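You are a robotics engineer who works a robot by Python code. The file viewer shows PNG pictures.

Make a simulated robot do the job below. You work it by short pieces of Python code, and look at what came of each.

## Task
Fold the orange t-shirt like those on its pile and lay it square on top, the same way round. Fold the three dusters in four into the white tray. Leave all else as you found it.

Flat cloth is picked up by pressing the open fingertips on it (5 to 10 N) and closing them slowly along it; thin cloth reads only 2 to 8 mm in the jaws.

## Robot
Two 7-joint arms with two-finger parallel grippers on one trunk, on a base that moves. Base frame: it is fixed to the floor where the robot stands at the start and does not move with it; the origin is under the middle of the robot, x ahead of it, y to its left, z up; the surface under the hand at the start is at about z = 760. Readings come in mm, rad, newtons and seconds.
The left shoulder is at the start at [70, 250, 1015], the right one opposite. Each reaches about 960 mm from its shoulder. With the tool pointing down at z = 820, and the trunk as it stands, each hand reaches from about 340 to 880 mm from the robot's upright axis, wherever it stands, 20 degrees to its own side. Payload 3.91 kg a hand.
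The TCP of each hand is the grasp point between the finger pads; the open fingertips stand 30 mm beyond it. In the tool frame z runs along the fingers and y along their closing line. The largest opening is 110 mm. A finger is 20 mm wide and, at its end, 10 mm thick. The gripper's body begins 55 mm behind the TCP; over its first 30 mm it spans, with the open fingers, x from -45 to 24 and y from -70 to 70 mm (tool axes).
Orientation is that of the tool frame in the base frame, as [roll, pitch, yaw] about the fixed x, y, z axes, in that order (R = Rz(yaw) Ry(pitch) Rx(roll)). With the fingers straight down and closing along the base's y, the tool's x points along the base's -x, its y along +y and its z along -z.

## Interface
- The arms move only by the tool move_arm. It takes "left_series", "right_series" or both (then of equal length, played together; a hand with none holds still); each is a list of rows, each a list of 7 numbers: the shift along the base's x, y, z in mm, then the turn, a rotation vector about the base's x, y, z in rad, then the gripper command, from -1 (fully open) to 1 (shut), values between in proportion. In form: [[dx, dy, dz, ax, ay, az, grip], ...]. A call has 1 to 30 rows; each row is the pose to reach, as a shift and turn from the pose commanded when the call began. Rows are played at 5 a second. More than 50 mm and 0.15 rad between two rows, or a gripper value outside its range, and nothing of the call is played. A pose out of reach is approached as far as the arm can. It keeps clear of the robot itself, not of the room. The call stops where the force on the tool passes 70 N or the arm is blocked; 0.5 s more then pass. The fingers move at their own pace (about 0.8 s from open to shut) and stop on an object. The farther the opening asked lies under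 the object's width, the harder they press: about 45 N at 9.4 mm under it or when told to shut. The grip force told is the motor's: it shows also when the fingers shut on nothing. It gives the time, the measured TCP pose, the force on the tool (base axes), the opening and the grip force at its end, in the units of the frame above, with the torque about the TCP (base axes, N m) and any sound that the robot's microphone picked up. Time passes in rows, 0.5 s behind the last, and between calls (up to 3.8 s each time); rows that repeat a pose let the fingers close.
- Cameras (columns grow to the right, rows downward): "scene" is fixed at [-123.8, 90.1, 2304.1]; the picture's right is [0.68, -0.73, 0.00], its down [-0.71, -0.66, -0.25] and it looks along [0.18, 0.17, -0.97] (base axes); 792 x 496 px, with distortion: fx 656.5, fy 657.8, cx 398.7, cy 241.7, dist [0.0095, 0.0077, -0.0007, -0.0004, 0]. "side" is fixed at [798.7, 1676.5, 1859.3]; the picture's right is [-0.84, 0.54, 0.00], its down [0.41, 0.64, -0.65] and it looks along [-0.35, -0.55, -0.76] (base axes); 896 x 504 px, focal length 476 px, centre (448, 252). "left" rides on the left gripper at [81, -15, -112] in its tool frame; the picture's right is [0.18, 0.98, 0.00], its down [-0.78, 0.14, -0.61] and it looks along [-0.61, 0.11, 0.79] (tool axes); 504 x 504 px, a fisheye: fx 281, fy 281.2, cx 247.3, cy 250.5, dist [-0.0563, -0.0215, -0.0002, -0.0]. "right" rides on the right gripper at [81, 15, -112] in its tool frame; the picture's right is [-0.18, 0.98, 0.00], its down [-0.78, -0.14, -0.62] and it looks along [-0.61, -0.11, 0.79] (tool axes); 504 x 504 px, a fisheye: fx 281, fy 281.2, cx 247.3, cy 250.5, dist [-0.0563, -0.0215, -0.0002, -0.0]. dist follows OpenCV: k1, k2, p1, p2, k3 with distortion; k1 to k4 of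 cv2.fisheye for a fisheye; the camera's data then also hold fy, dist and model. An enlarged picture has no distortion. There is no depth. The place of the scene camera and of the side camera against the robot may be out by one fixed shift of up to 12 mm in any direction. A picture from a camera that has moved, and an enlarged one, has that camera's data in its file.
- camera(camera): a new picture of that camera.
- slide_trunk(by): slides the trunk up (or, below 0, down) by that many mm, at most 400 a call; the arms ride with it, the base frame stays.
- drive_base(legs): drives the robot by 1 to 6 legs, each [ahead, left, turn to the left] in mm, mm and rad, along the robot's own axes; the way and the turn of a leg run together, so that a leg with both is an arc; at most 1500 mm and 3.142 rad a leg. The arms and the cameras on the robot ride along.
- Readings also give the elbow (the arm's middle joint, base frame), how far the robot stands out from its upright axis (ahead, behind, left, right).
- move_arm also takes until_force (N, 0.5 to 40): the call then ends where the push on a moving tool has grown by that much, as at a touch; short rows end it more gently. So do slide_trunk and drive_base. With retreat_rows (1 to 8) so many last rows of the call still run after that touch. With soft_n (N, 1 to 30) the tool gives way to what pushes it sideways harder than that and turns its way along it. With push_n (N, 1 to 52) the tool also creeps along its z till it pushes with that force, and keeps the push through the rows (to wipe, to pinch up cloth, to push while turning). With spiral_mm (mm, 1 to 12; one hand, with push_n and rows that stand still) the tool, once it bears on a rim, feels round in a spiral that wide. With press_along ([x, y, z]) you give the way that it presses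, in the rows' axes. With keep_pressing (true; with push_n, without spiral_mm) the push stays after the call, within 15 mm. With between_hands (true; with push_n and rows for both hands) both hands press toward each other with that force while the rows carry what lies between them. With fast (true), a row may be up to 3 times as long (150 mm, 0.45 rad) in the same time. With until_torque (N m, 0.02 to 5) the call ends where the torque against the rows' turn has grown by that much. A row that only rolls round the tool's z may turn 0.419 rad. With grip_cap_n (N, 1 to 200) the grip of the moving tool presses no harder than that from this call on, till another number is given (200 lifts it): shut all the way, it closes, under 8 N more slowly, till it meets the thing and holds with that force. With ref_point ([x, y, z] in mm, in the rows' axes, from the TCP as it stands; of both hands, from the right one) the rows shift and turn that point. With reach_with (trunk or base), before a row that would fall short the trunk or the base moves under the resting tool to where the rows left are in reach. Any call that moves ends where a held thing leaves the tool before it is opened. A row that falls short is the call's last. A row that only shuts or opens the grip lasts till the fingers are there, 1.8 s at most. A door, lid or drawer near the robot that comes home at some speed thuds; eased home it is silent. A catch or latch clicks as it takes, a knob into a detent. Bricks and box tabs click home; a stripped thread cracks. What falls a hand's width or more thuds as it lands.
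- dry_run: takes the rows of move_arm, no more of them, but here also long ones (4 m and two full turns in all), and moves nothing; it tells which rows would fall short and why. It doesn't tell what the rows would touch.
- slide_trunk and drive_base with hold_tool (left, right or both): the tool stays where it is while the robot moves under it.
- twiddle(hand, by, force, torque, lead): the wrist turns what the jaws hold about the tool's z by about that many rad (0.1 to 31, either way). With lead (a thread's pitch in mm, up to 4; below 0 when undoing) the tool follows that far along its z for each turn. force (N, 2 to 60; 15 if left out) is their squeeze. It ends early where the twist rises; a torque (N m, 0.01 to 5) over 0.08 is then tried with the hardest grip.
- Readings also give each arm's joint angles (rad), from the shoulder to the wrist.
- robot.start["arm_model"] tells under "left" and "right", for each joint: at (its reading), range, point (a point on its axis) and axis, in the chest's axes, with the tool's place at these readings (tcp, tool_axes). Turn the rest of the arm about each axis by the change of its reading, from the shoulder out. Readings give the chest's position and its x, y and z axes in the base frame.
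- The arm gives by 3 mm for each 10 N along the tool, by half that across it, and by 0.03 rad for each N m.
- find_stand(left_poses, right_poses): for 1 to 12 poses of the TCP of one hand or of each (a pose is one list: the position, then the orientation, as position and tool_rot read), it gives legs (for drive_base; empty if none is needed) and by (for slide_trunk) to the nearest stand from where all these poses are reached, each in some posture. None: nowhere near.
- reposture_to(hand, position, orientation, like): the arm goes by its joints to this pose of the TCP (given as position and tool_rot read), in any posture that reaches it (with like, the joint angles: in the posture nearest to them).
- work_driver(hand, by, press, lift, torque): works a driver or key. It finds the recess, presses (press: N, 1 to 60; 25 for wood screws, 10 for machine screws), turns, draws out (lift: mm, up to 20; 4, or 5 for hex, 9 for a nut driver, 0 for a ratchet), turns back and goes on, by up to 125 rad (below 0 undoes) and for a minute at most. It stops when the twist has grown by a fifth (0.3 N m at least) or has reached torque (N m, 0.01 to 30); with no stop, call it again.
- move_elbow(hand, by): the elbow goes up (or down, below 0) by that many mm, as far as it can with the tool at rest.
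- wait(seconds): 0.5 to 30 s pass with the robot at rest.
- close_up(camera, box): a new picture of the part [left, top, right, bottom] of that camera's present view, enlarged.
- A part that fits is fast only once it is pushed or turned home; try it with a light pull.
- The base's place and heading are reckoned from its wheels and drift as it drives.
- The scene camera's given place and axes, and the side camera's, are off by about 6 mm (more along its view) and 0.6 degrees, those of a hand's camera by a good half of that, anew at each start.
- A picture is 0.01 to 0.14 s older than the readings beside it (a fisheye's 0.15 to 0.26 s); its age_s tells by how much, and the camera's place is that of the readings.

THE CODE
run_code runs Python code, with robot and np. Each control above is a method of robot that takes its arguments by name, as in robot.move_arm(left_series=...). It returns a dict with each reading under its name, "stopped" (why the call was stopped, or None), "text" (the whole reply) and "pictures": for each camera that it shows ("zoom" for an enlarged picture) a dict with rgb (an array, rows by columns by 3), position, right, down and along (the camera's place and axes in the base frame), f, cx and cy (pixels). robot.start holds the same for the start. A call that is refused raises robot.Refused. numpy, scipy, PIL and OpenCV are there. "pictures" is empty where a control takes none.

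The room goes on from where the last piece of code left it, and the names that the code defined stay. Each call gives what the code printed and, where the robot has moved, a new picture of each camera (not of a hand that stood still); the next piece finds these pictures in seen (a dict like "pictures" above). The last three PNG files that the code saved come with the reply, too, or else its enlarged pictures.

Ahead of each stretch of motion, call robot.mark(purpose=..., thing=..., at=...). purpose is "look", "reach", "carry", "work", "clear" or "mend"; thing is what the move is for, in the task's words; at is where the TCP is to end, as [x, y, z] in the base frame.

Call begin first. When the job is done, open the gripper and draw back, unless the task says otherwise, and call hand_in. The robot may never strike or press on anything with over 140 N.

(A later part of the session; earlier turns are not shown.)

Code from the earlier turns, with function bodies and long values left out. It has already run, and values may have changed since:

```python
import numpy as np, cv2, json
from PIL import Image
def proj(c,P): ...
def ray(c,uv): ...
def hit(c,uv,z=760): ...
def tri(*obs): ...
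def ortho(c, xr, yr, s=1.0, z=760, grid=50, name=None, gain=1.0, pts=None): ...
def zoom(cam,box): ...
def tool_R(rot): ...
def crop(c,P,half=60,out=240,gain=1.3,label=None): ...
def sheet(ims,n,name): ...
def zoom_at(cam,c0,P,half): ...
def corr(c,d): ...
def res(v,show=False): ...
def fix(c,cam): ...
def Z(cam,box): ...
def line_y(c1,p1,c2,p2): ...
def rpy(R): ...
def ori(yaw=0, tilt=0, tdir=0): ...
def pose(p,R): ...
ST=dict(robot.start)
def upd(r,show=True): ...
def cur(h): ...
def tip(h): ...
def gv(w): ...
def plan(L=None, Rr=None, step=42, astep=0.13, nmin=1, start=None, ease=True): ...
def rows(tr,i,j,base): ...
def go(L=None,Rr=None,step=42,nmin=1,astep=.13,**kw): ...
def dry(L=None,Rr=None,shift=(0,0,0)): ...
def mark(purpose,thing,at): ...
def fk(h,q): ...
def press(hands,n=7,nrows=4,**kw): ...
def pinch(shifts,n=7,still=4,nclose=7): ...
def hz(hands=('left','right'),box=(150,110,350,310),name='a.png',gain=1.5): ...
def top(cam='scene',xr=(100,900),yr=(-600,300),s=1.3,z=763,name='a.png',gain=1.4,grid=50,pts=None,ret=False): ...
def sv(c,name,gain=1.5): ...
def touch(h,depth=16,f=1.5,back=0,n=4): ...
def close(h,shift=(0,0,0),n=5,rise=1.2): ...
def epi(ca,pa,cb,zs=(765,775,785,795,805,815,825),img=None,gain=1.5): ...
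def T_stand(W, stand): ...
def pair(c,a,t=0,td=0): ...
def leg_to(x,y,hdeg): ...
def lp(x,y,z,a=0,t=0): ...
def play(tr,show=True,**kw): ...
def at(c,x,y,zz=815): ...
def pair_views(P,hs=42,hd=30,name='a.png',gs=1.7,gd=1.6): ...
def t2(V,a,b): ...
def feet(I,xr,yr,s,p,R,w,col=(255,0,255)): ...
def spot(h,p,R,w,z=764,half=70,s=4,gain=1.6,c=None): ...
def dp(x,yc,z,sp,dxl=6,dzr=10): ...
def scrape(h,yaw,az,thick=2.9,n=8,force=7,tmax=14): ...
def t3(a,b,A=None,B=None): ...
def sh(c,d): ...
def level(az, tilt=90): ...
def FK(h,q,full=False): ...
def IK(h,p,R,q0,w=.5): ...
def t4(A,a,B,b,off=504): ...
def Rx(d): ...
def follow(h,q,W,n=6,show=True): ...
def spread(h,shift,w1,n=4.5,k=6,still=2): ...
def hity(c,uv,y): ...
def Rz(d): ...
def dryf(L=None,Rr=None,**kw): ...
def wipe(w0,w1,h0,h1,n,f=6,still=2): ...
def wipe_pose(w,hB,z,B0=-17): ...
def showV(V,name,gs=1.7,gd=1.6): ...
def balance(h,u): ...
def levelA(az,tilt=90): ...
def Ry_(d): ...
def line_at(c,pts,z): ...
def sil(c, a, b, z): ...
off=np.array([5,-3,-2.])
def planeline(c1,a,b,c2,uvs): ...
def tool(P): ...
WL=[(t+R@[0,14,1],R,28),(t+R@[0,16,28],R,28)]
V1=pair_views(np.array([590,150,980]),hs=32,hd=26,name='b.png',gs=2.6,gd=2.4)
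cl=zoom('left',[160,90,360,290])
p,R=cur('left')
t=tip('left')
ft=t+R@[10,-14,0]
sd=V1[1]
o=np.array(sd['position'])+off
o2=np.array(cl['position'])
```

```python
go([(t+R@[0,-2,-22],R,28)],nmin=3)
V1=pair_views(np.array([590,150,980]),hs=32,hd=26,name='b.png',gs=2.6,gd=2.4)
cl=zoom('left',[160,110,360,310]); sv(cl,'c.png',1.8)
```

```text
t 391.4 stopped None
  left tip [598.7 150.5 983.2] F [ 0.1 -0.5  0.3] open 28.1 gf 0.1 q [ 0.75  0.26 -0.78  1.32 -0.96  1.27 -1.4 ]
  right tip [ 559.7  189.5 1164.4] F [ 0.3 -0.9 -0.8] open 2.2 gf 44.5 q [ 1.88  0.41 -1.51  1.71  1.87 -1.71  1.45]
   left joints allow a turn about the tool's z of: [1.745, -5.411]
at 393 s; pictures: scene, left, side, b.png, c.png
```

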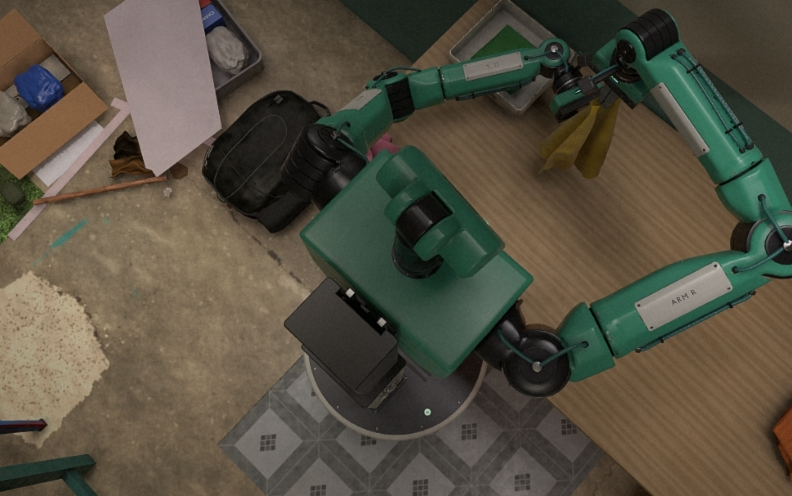

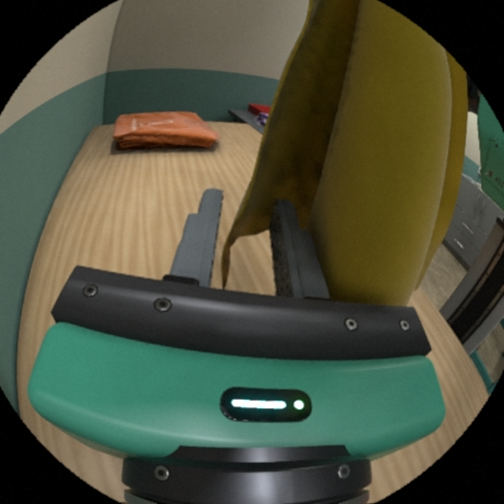

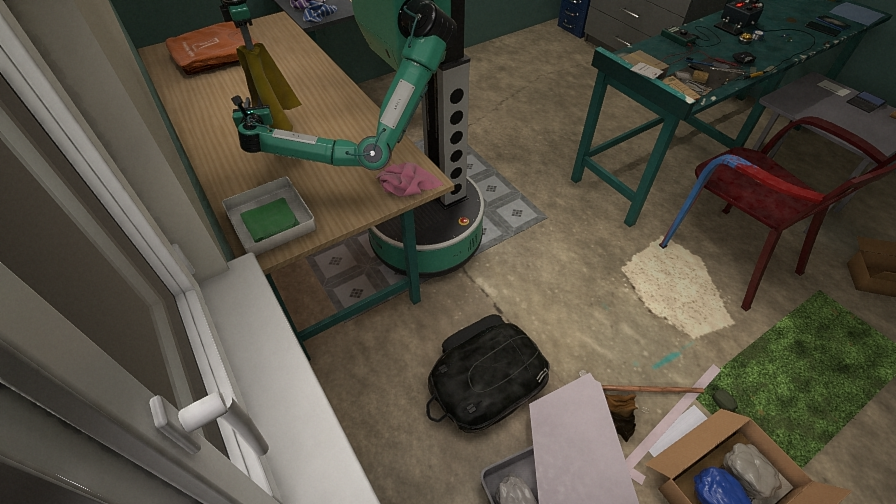

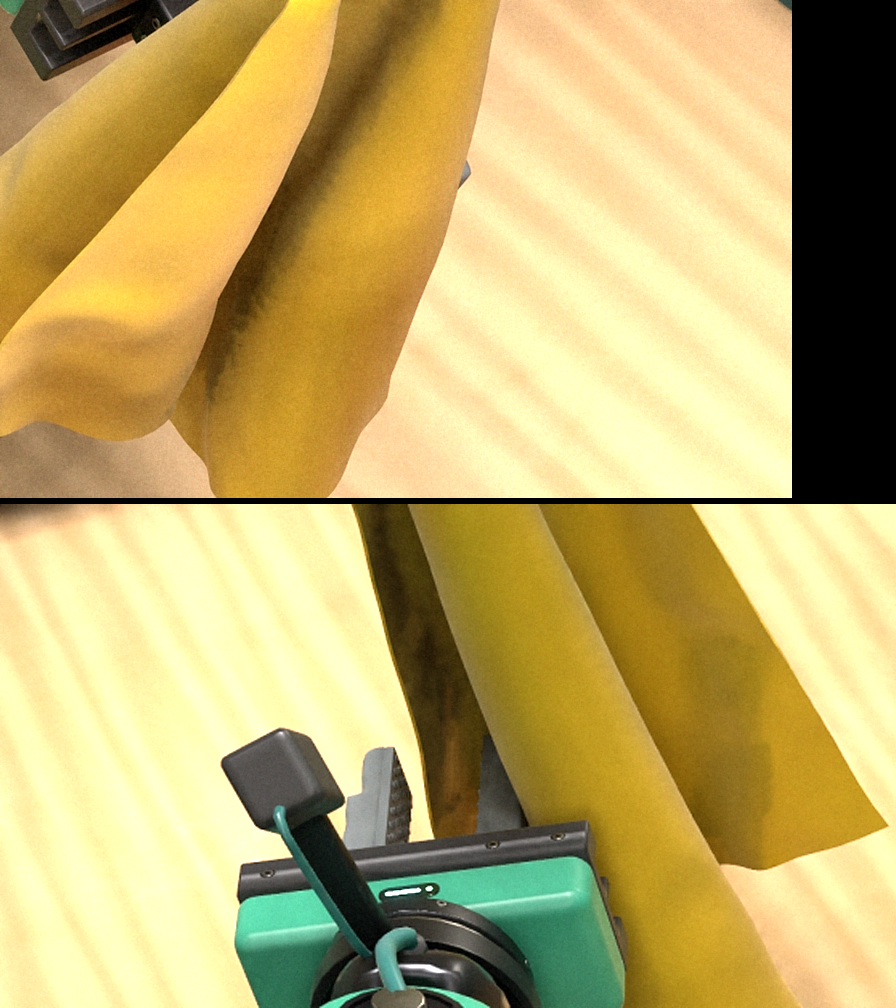

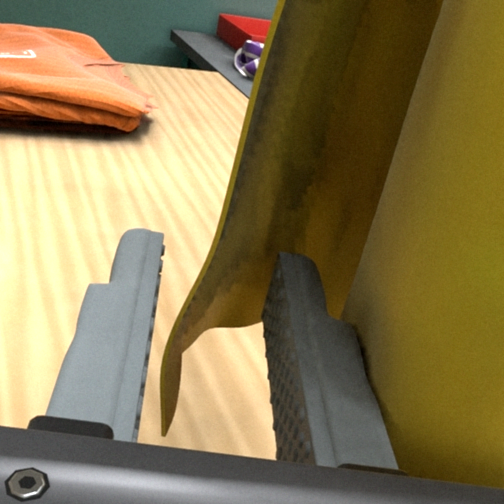

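```python
p,R=cur('left');t=tip('left')
for z in(942,950,958): print(z,tool(hit(cl,(164,434),z)))
for z in(975,983,993): print(z,tool(hit(cl,(190,300),z)),tool(hit(cl,(168,350),z)))
```

```text
942 [-41.2  -8.7 -21.2]
950 [-33.3  -9.2 -29.2]
958 [-25.3  -9.7 -37.1]
975 [-8.2 -7.  -0.4] [ -8.2 -11.7 -24.9]
983 [ -0.2  -7.7 -13.1] [ -0.3 -12.  -35.5]
993 [  9.7  -8.7 -29.1] [  9.7 -12.5 -48.7]
at 393 s; pictures: none, as the robot has not moved
```

```python
r=close('left',shift=tuple(R@[0,-4,0]),n=3,rise=0)
WL=[((605,270,1005),levelA(-98,70),0),((545,410,1065),levelA(-90,30),0),((480,510,1098),ori(90,6,-90),0),((430,600,1105),ori(90),0)]
WR=[((560,190,1155),ori(18),0),((530,232,1110),ori(60),0),((480,310,1088),ori(85),0),((430,392,1085),ori(90),0)]
if 1<ST['left_opening']<4 and dryf(WL,WR,step=34,astep=.12):
    mark('work','yellow duster',[430,600,1105])
    go(WL,WR,step=34,astep=.12)
```

```text
t 395.4 stopped None
  left tip [603.1 148.8 983.1] F [ 0.  -0.3  0.6] open 1.8 gf 44.8 q [ 0.76  0.25 -0.78  1.3  -0.96  1.28 -1.41]
  right tip [ 559.8  189.4 1164.3] F [ 0.5 -0.8 -0.5] open 2.2 gf 45.4 q [ 1.88  0.41 -1.51  1.71  1.87 -1.71  1.45]
   left joints allow a turn about the tool's z of: [1.571, -5.411]
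19 every row is in reach
t 400.0 stopped None
  left tip [ 429.8  600.4 1105.3] F [-0.1 -0.5 -0.3] open 1.8 gf 45.5 q [ 1.35  1.33 -0.98  2.24 -1.38  1.9  -0.66]
  right tip [ 430.7  392.6 1085.7] F [ 2.2 -6.  -1.7] open 2.2 gf 44.7 q [ 1.72 -0.06 -1.47  1.7   1.72 -1.64  0.22]
   left joints allow a turn about the tool's z of: [2.269, -3.665] | right joints allow a turn about the tool's z of: [3.142, -3.142]
at 400 s; pictures: scene, right, left, side
```

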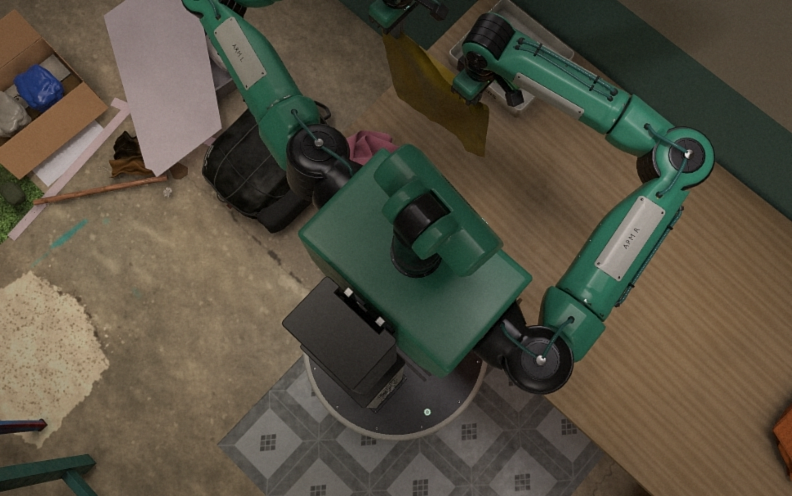

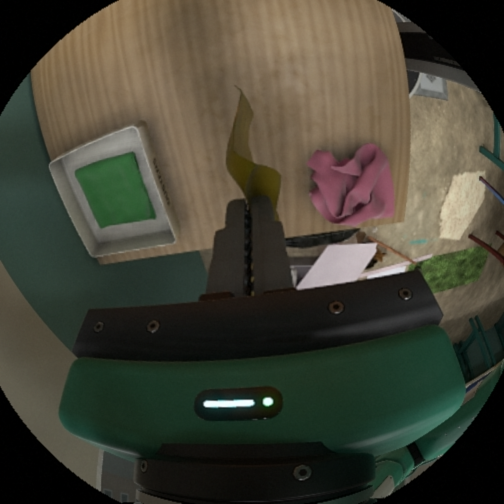

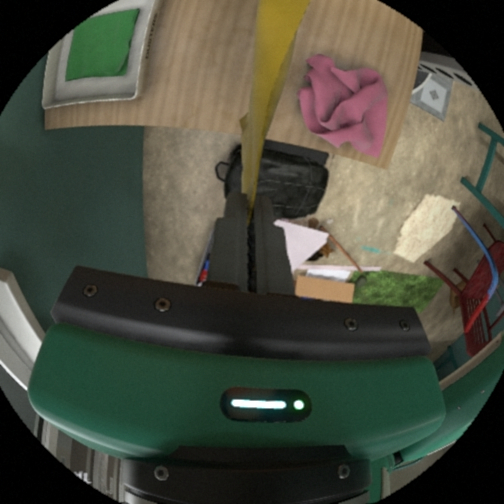

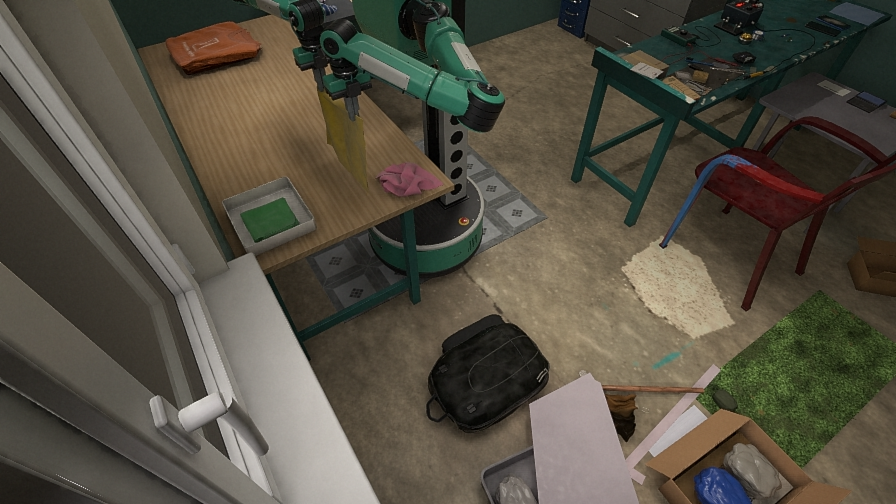

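```python
V=pair_views(np.array([430,500,950]),hs=62,hd=58,name='b.png',gs=2.4,gd=2.0)
hz(box=(170,70,330,230),gain=1.6)
```

```text
at 404 s; pictures: b.png, a.png
```

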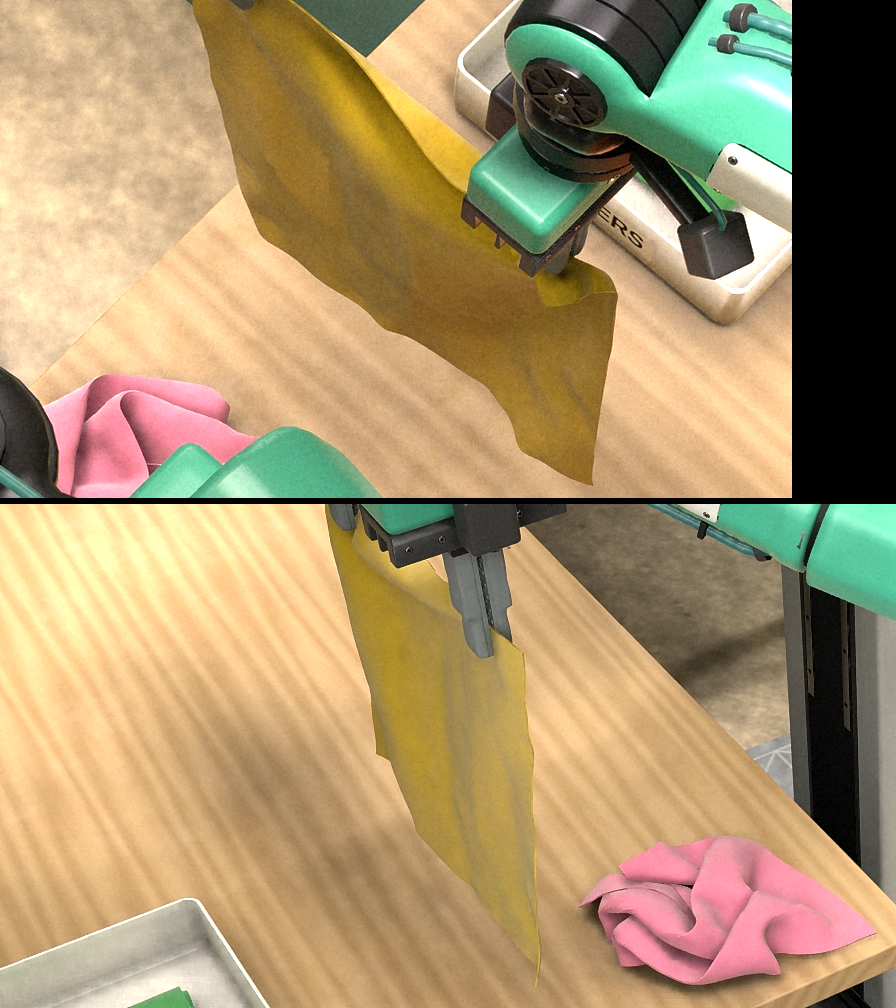

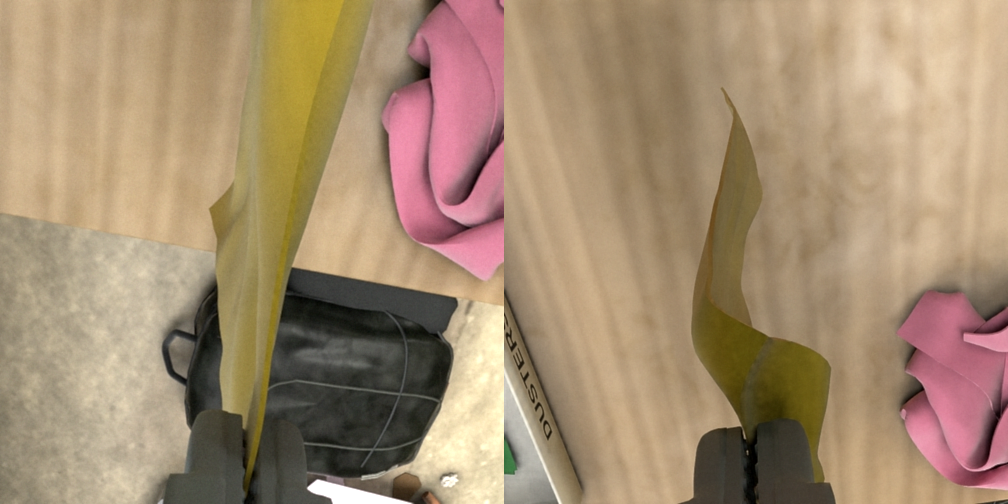

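```python
print('BL',t2(V,(262,236),(538,988)),t2(V,(245,195),(538,988)),'BR',t2(V,(593,485),(377,754)),'TL',t2(V,(193,3),(525,653)))
print('bottom pts',t2(V,(385,330),(468,885)),t2(V,(520,450),(418,830)))
c=Z('scene',[360,10,500,160]);sv(c,'a.png',2.6)
```

```text
BL (array([434.1, 607.1, 816.1]), 0.8) (array([440.5, 626.9, 835. ]), 1.3) BR (array([435.6, 341.5, 856.8]), 0.7) TL (array([ 403.9,  623.6, 1099.1]), 4.6)
bottom pts (array([433.9, 501.9, 837.6]), 3.1) (array([435.1, 396. , 818.6]), 1.2)
at 404 s; pictures: a.png
```

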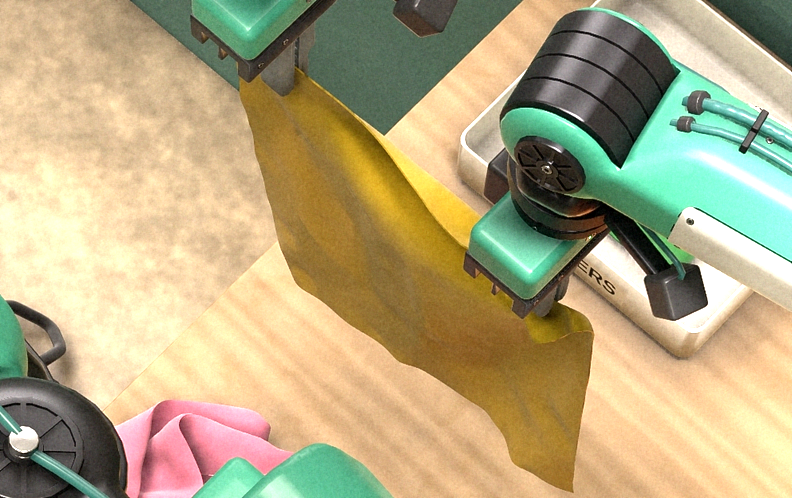

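```python
go([((388,650,1100),ori(90),0)],[((388,430,1045),ori(90),0)],step=18)
```

```text
t 404.9 stopped None
  left tip [ 387.5  649.8 1099.5] F [-0.1 -6.3 -1.6] open 1.8 gf 45.0 q [ 1.31  1.55 -0.96  2.29 -1.34  1.83 -0.81]
  right tip [ 386.7  433.  1044.7] F [1.9 0.  0.2] open 2.2 gf 45.3 q [ 1.69 -0.18 -1.53  1.7   1.68 -1.57  0.32]
   left joints allow a turn about the tool's z of: [2.094, -3.665] | right joints allow a turn about the tool's z of: [2.967, -3.316]
at 405 s; pictures: scene, right, left, side
```

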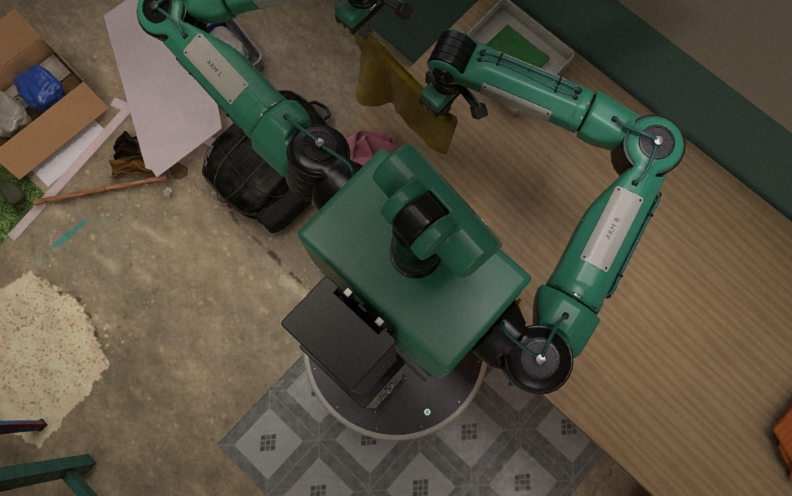

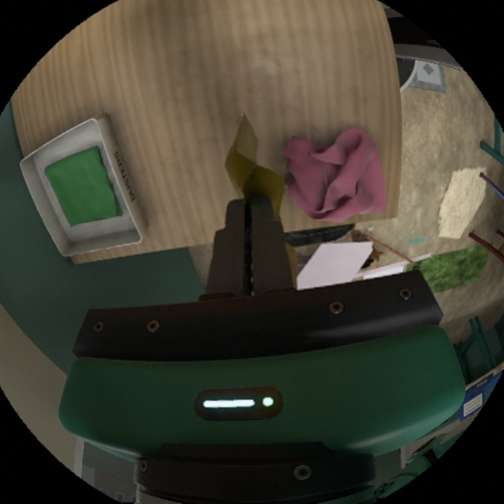

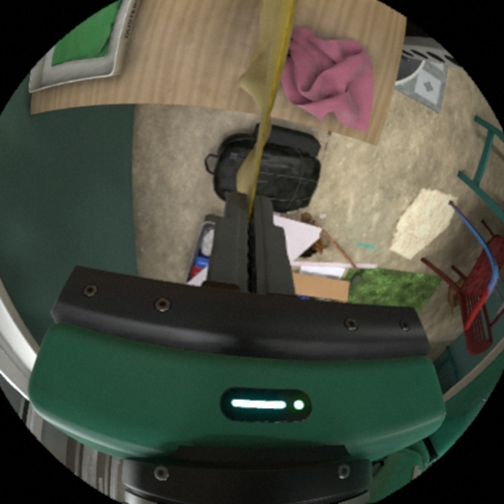

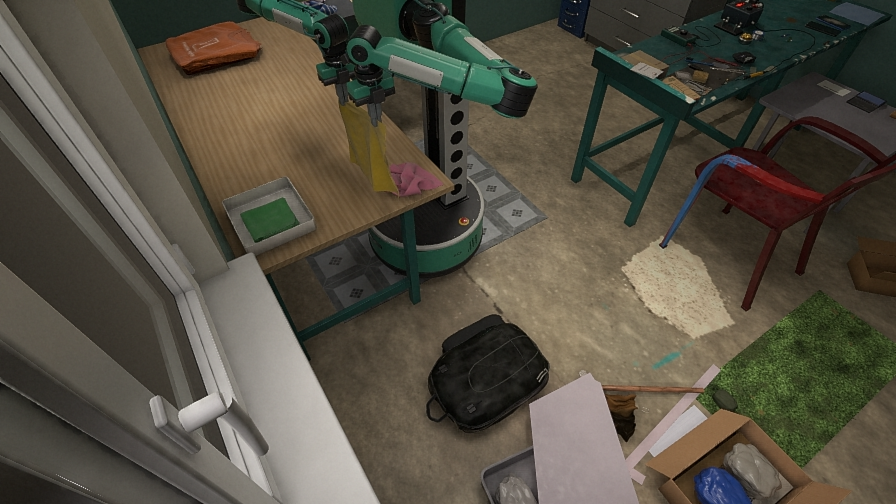

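```python
V=pair_views(np.array([388,540,930]),hs=62,hd=62,name='b.png',gs=2.4,gd=2.0)
r=upd(robot.move_arm(left_series=[[0,0,0,0,0,0,1]])) if False else None
```

```text
at 408 s; pictures: b.png
```

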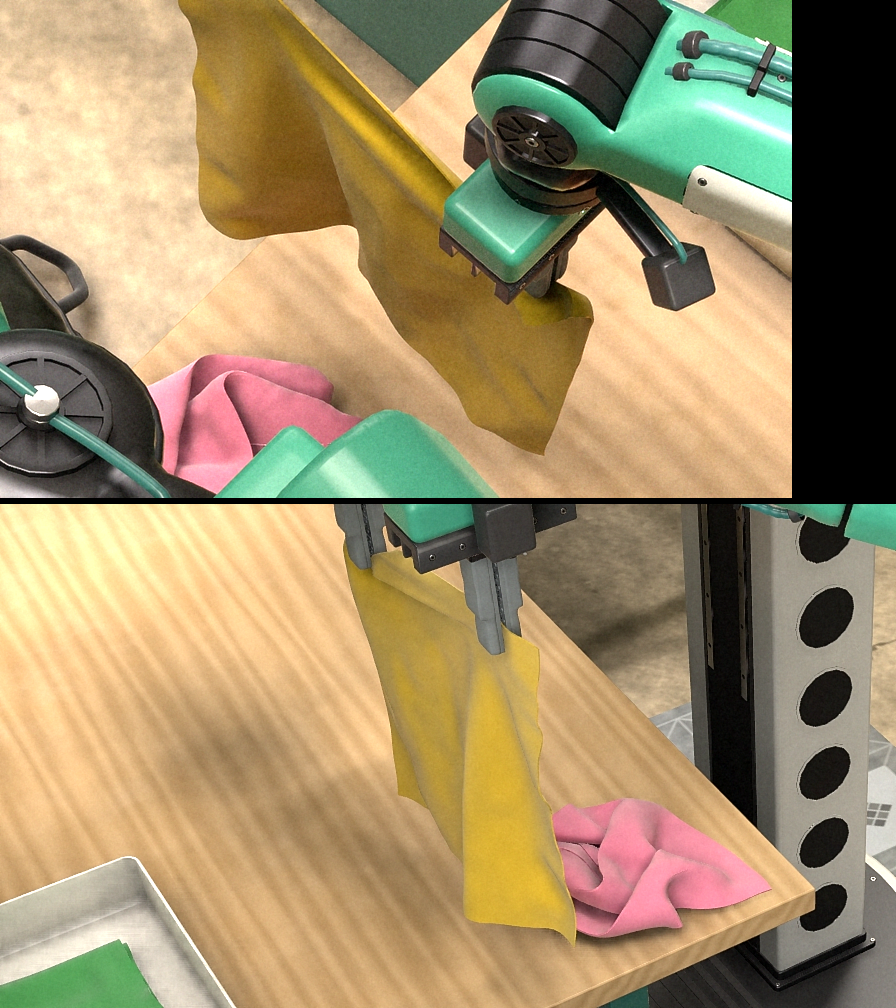

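```python
RL=Rx(9)@ori(90)
follow('left',np.array(ST['left_joint angles']),[((388,648,1085),RL),((604,650,905),RL),((450,650,840),Ry_(-20)@Rx(5)@ori(90)),((412,650,777),Ry_(-28)@ori(90))])
WL=[((388,648,1086),RL,0)];WR=[((388,439,1037),ori(90),0)]
if dryf(WL,WR): go(WL,WR,nmin=4)
```

```text
[ 388.  648. 1085.] [ 1.3   1.47 -0.99  2.34 -1.48  1.93 -0.73] 0.0 [ 143.  876. 1211.]
    [604. 650. 905.] [ 1.13  1.03 -1.21  1.69 -1.93  1.66 -0.96] 0.0 [ 291.  814. 1126.]
    [450. 650. 840.] [ 0.8   1.47 -1.32  2.26 -2.33  1.08 -0.57] 0.0 [ 131.  876. 1179.]
    [412. 650. 777.] [ 0.62  1.52 -1.45  2.25 -2.77  0.76 -0.28] 0.0 [ 111.  878. 1185.]
2 every row is in reach
t 409.6 stopped None
  left tip [ 388.4  648.7 1086.3] F [ 0.1 -0.5 -0.3] open 1.8 gf 44.3 q [ 1.3   1.47 -0.98  2.35 -1.48  1.94 -0.71]
  right tip [ 388.6  437.  1037. ] F [ 2.1 -5.7 -1.6] open 2.2 gf 44.8 q [ 1.68 -0.19 -1.54  1.67  1.68 -1.57  0.3 ]
   left joints allow a turn about the tool's z of: [2.269, -3.665] | right joints allow a turn about the tool's z of: [2.793, -3.142]
at 410 s; pictures: scene, right, left, side
```

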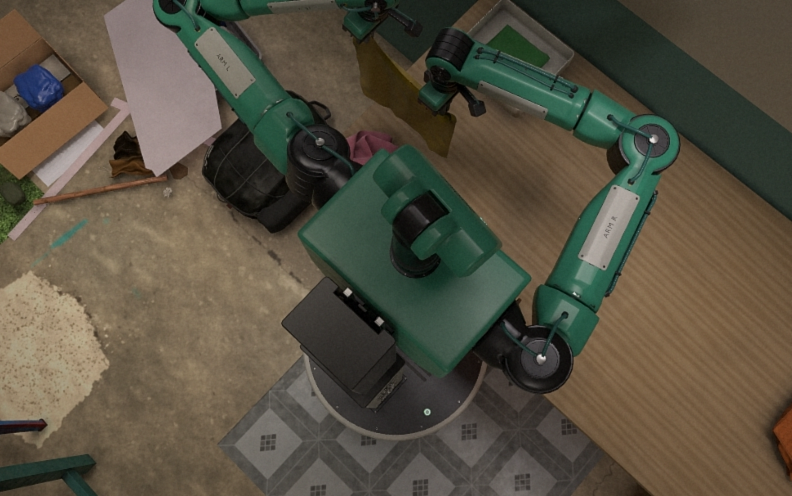

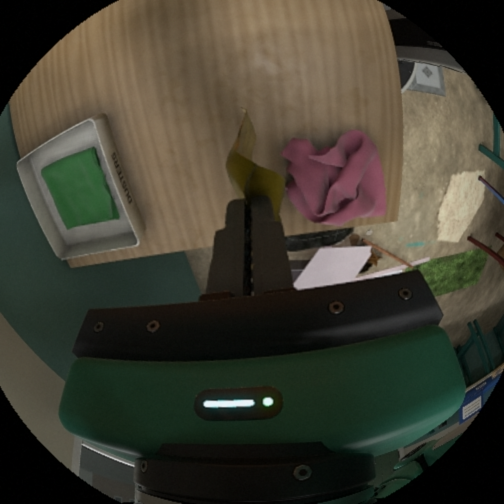

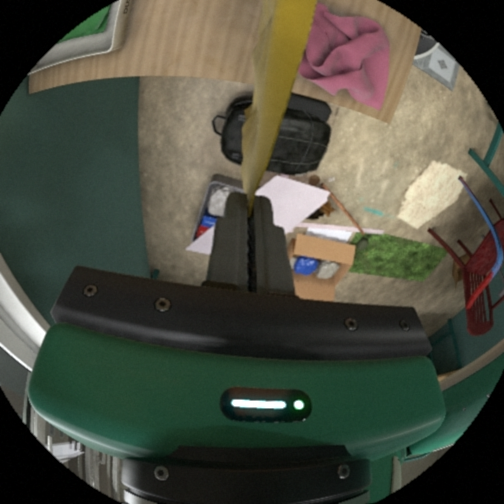

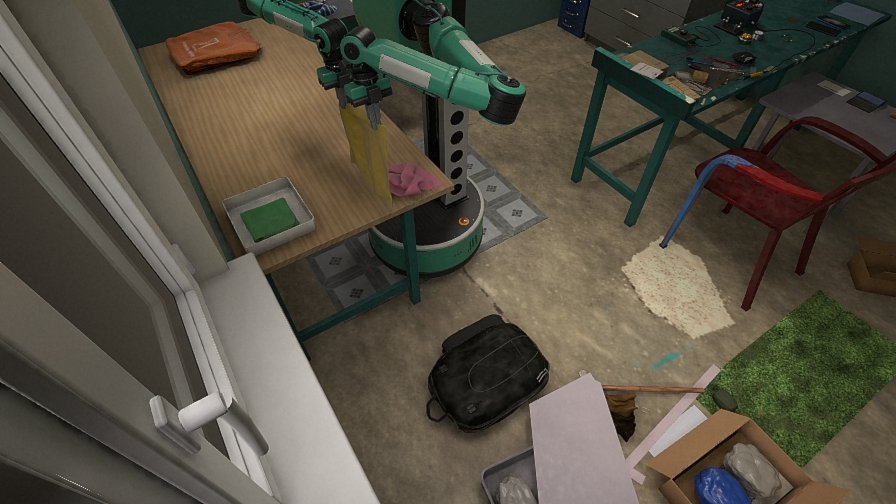

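```python
V=pair_views(np.array([388,540,920]),hs=62,hd=62,name='b.png',gs=2.4,gd=2.0)
```

```text
at 411 s; pictures: b.png
```

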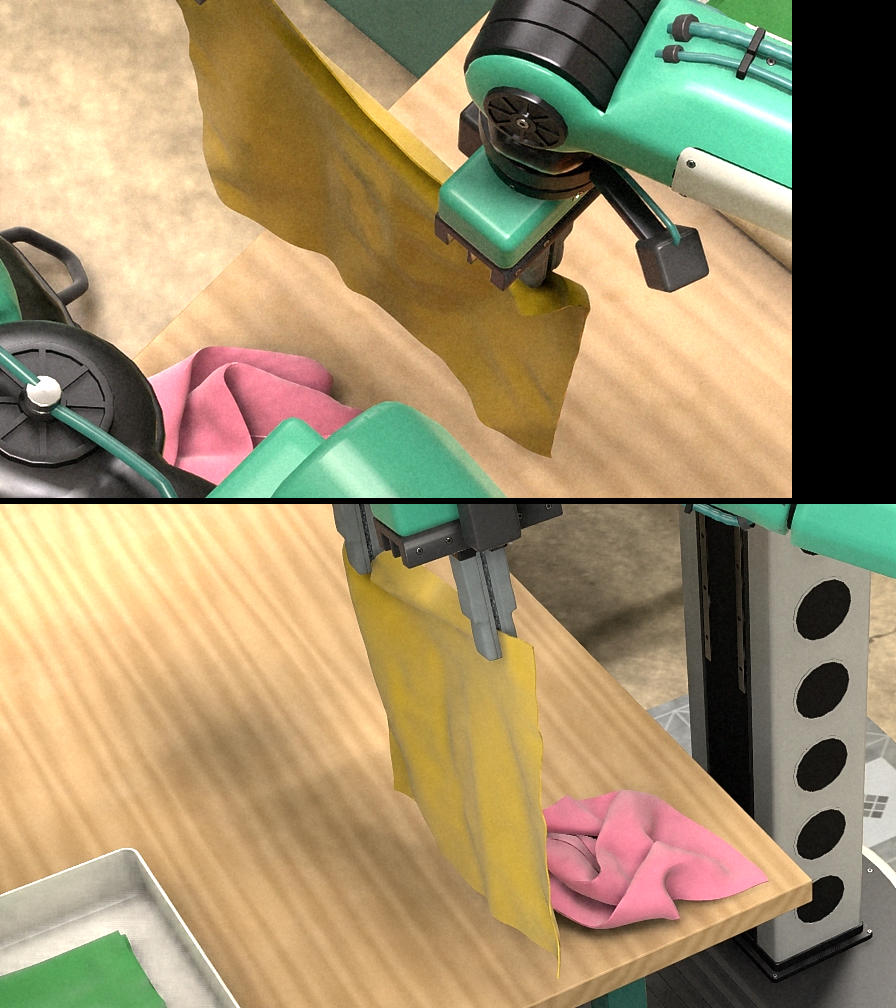

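```python
print('BL',t2(V,(219,200),(558,980)),'BR',t2(V,(551,457),(395,791)),'mid',t2(V,(480,418),(415,800)),t2(V,(335,268),(488,898)),t2(V,(305,250),(492,918)))
```

```text
BL (array([382.5, 683.3, 798.9]), 2.3) BR (array([394.2, 415. , 806.1]), 0.8) mid (array([385.2, 457. , 820.7]), 8.1) (array([392.6, 591.4, 818.8]), 3.0) (array([394.7, 612.5, 814.7]), 8.0)
at 411 s; pictures: none, as the robot has not moved
```

```python
xb=395;yL=646;yR=436
mark('work','yellow duster',[xb+214,yL,890])
PR=[(-6,1014),(3,994),(50,965),(126,896),(186,843)]
PL=[(-6,1067),(3,1047),(57,1018),(145,946),(212,890)]
WR=[((xb+a,yR,z),ori(90),0) for a,z in PR]
WL=[((xb+a,yL,z),RL,0) for a,z in PL]
if dryf(WL,WR,step=22):
    go(WL,WR,step=22)
    top('scene',(360,640),(370,730),2.4,z=763,name='a.png',gain=1.8,grid=25)
    a=ortho(robot.camera(camera='left')['pictures']['left'],(360,640),(540,730),2.2,763,25,None,1.2)
    b=ortho(robot.camera(camera='right')['pictures']['right'],(360,640),(350,540),2.2,763,25,None,1.6)
    sheet([a,b],2,'c.png')
```

```text
16 every row is in reach
t 414.6 stopped None
  left tip [606.8 645.6 889.7] F [-0.3 -0.5 -0.1] open 1.8 gf 44.7 q [ 1.13  1.02 -1.25  1.7  -1.93  1.63 -0.95]
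  right tip [580.4 435.7 842.5] F [ 2.3 -6.  -1.4] open 2.2 gf 45.3 q [ 1.4  -0.22 -1.76  1.09  1.48 -1.35 -0.24]
   left joints allow a turn about the tool's z of: [2.094, -4.189] | right joints allow a turn about the tool's z of: [3.316, -2.618]
at 415 s; pictures: scene, right, left, side, a.png, c.png
```

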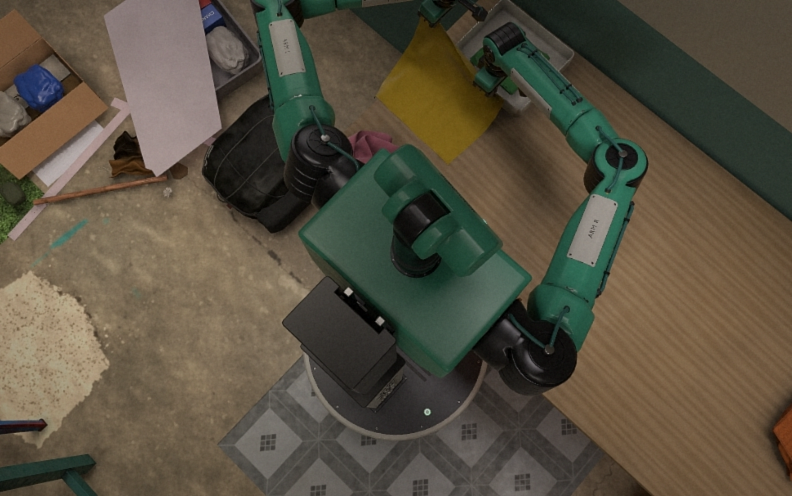

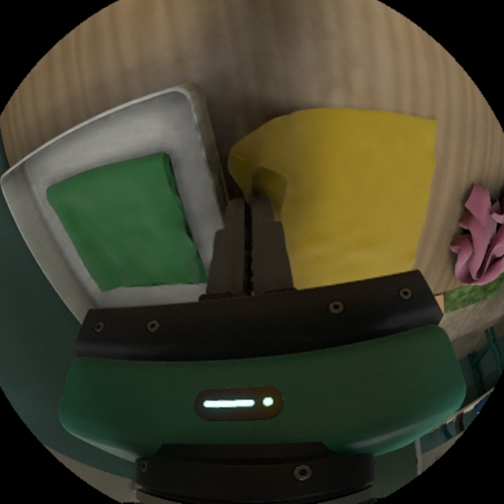

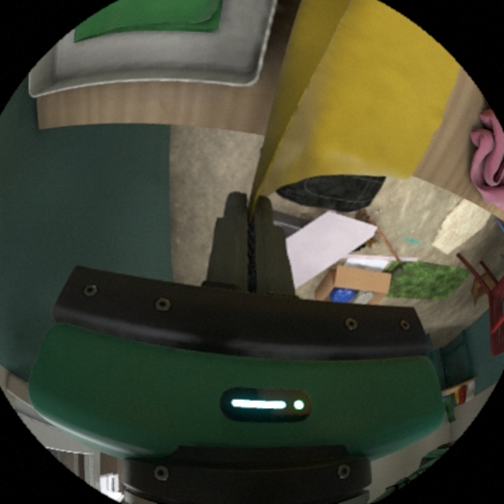

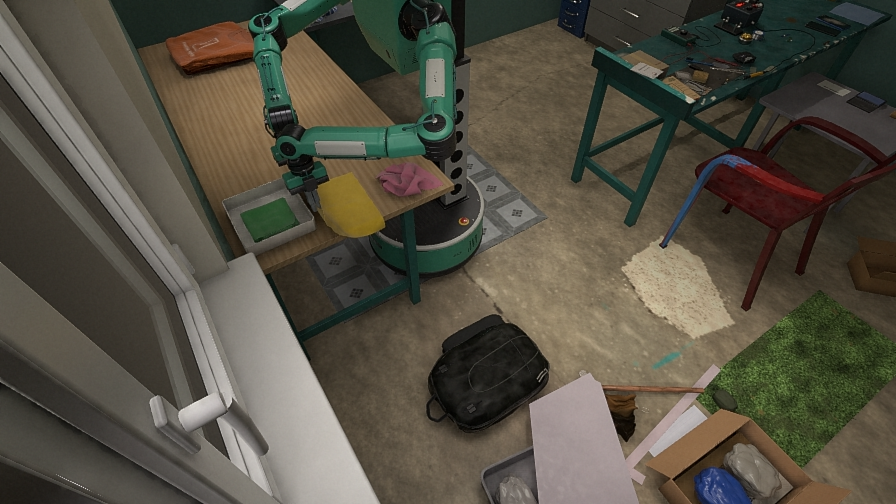

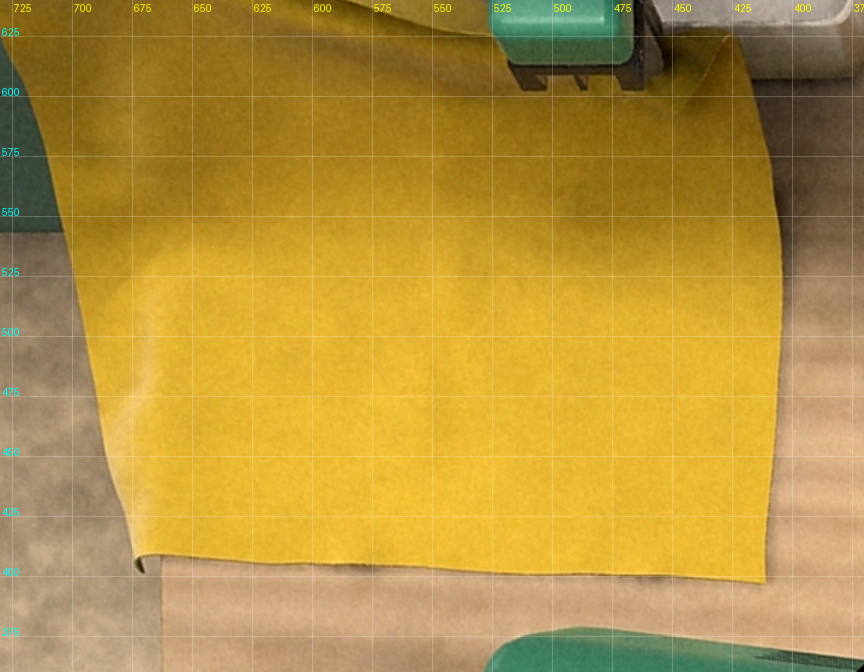

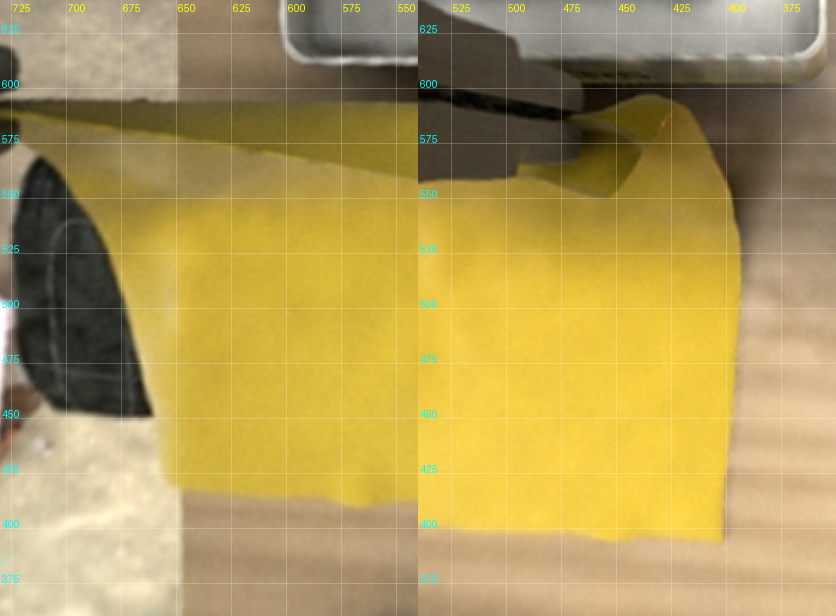

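```python
xr,xl=396,412
PR=[(168,830,438),(134,824,441),(96,801,445),(76,778,448),(63,766,449)]
PL=[(170,882,648,4,8),(106,872,651,13,6),(54,836,655,22,3),(30,800,658,27,1),(17,776,659,29,0)]
WR=[((xr+a,y,z),ori(90),0) for a,z,y in PR]
WL=[((xl+a,y,z),Ry_(-t)@Rx(s)@ori(90),0) for a,z,y,t,s in PL]
print([round(np.linalg.norm(np.array(a[0])-b[0])) for a,b in zip(WL,WR)])
mark('work','yellow duster',list(WL[-1][0]))
if dryf(WL,WR,step=20):
    go(WL,WR,step=20)
    V=pair_views(np.array([470,550,770]),hs=58,hd=58,name='b.png',gs=2.0,gd=1.7)
    hz(box=(130,60,370,300),gain=1.5)
```

```text
[217, 216, 214, 213, 212]
14 every row is in reach
t 418.4 stopped None
  left tip [428.9 659.6 776.2] F [ 0.1 -0.2 -0.1] open 1.8 gf 44.7 q [ 0.61  1.52 -1.42  2.21 -2.75  0.73 -0.31]
  right tip [459.2 449.4 766.7] F [ 2.2 -5.9 -1.2] open 2.2 gf 44.6 q [ 1.29 -0.24 -1.89  1.3   1.36 -1.27  0.06]
   left joints allow a turn about the tool's z of: [2.618, -3.316] | right joints allow a turn about the tool's z of: [3.142, -2.967]
at 419 s; pictures: scene, right, left, side, b.png, a.png
```

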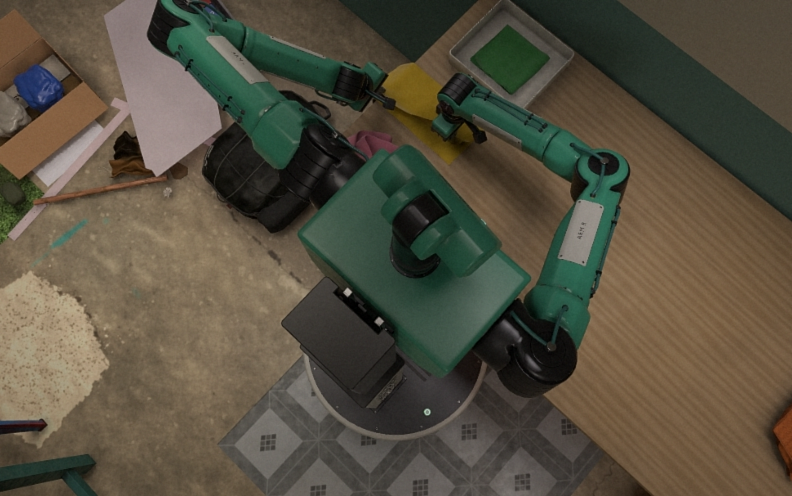

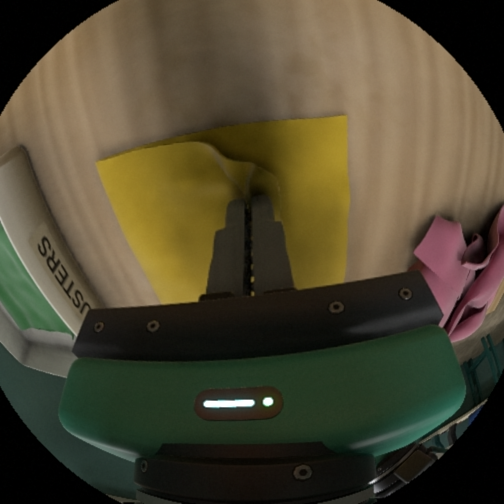

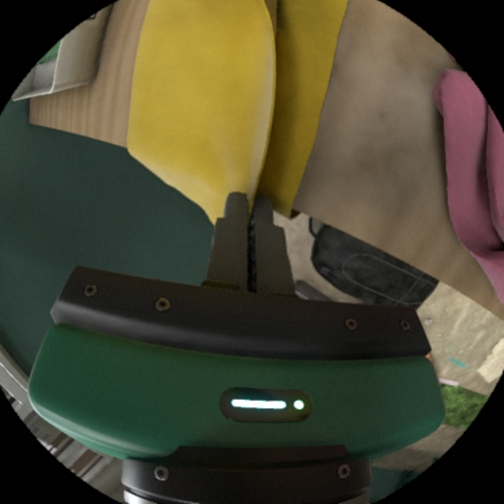

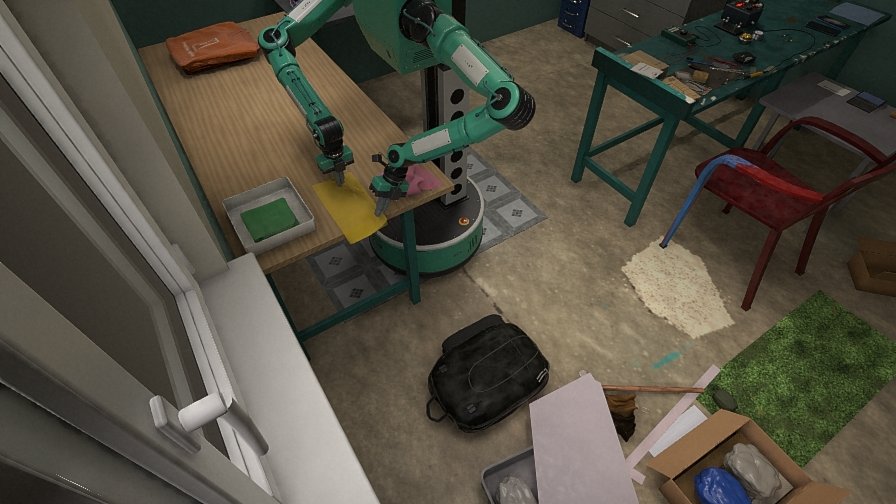

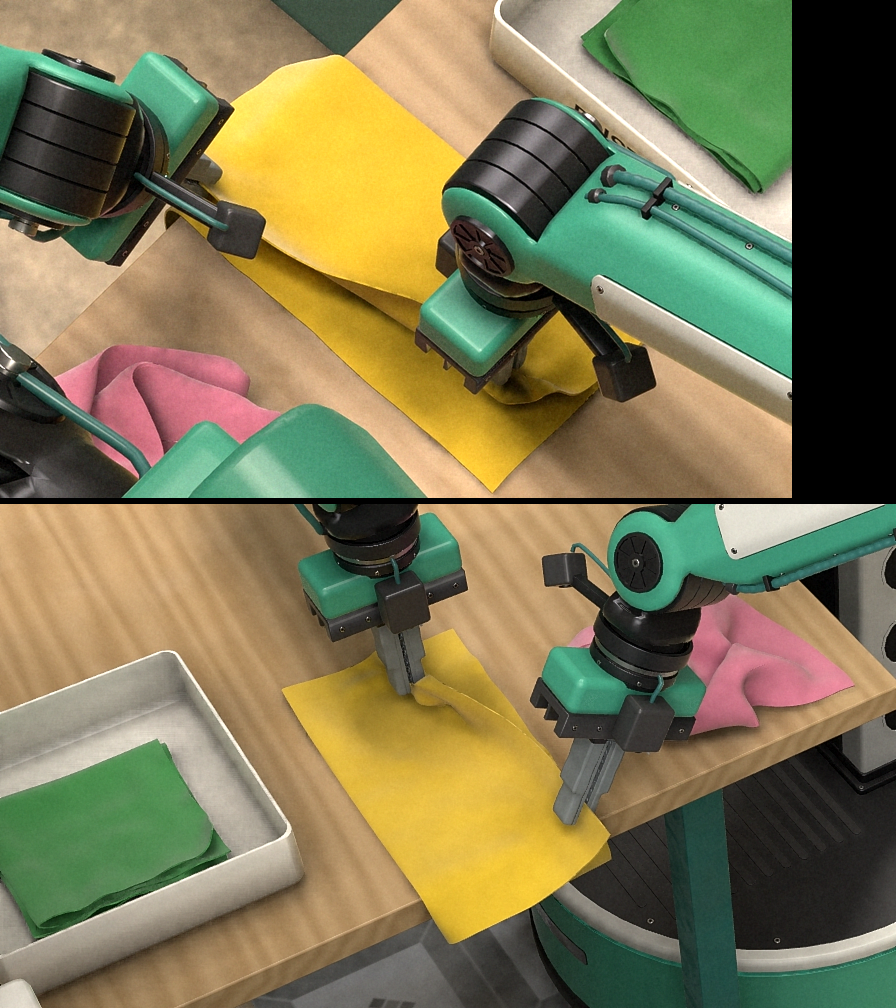

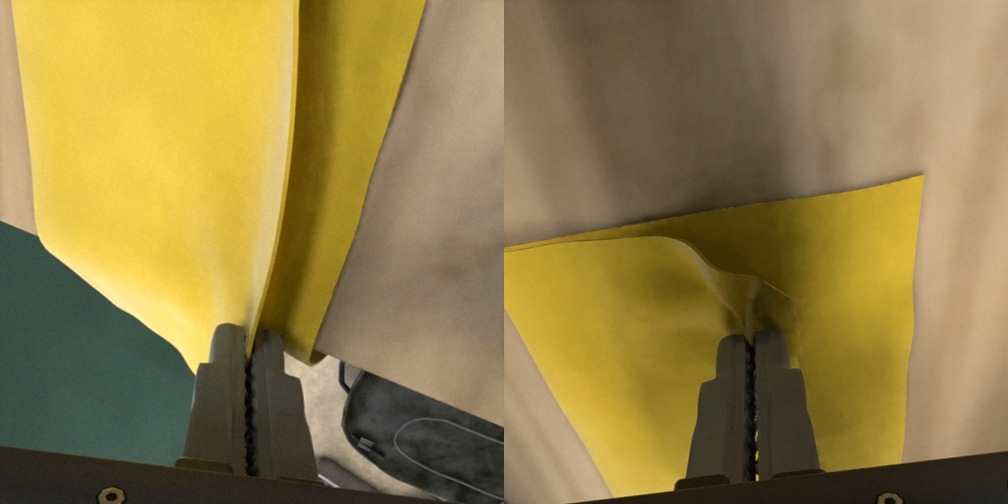

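```python
cr=zoom('right',[170,100,370,300]);
sheet([feet(ortho(cr,(380,540),(380,510),4,766,25,None,2.2),(380,540),(380,510),4,tip('right'),ori(90),2),Image.fromarray(np.clip(cr['rgb']*2.4,0,255).astype(np.uint8))],2,'a.png')
V2=pair_views(np.array([460,455,772]),hs=20,hd=16,name='b.png',gs=2.2,gd=1.7)
```

```text
at 419 s; pictures: a.png, b.png
```

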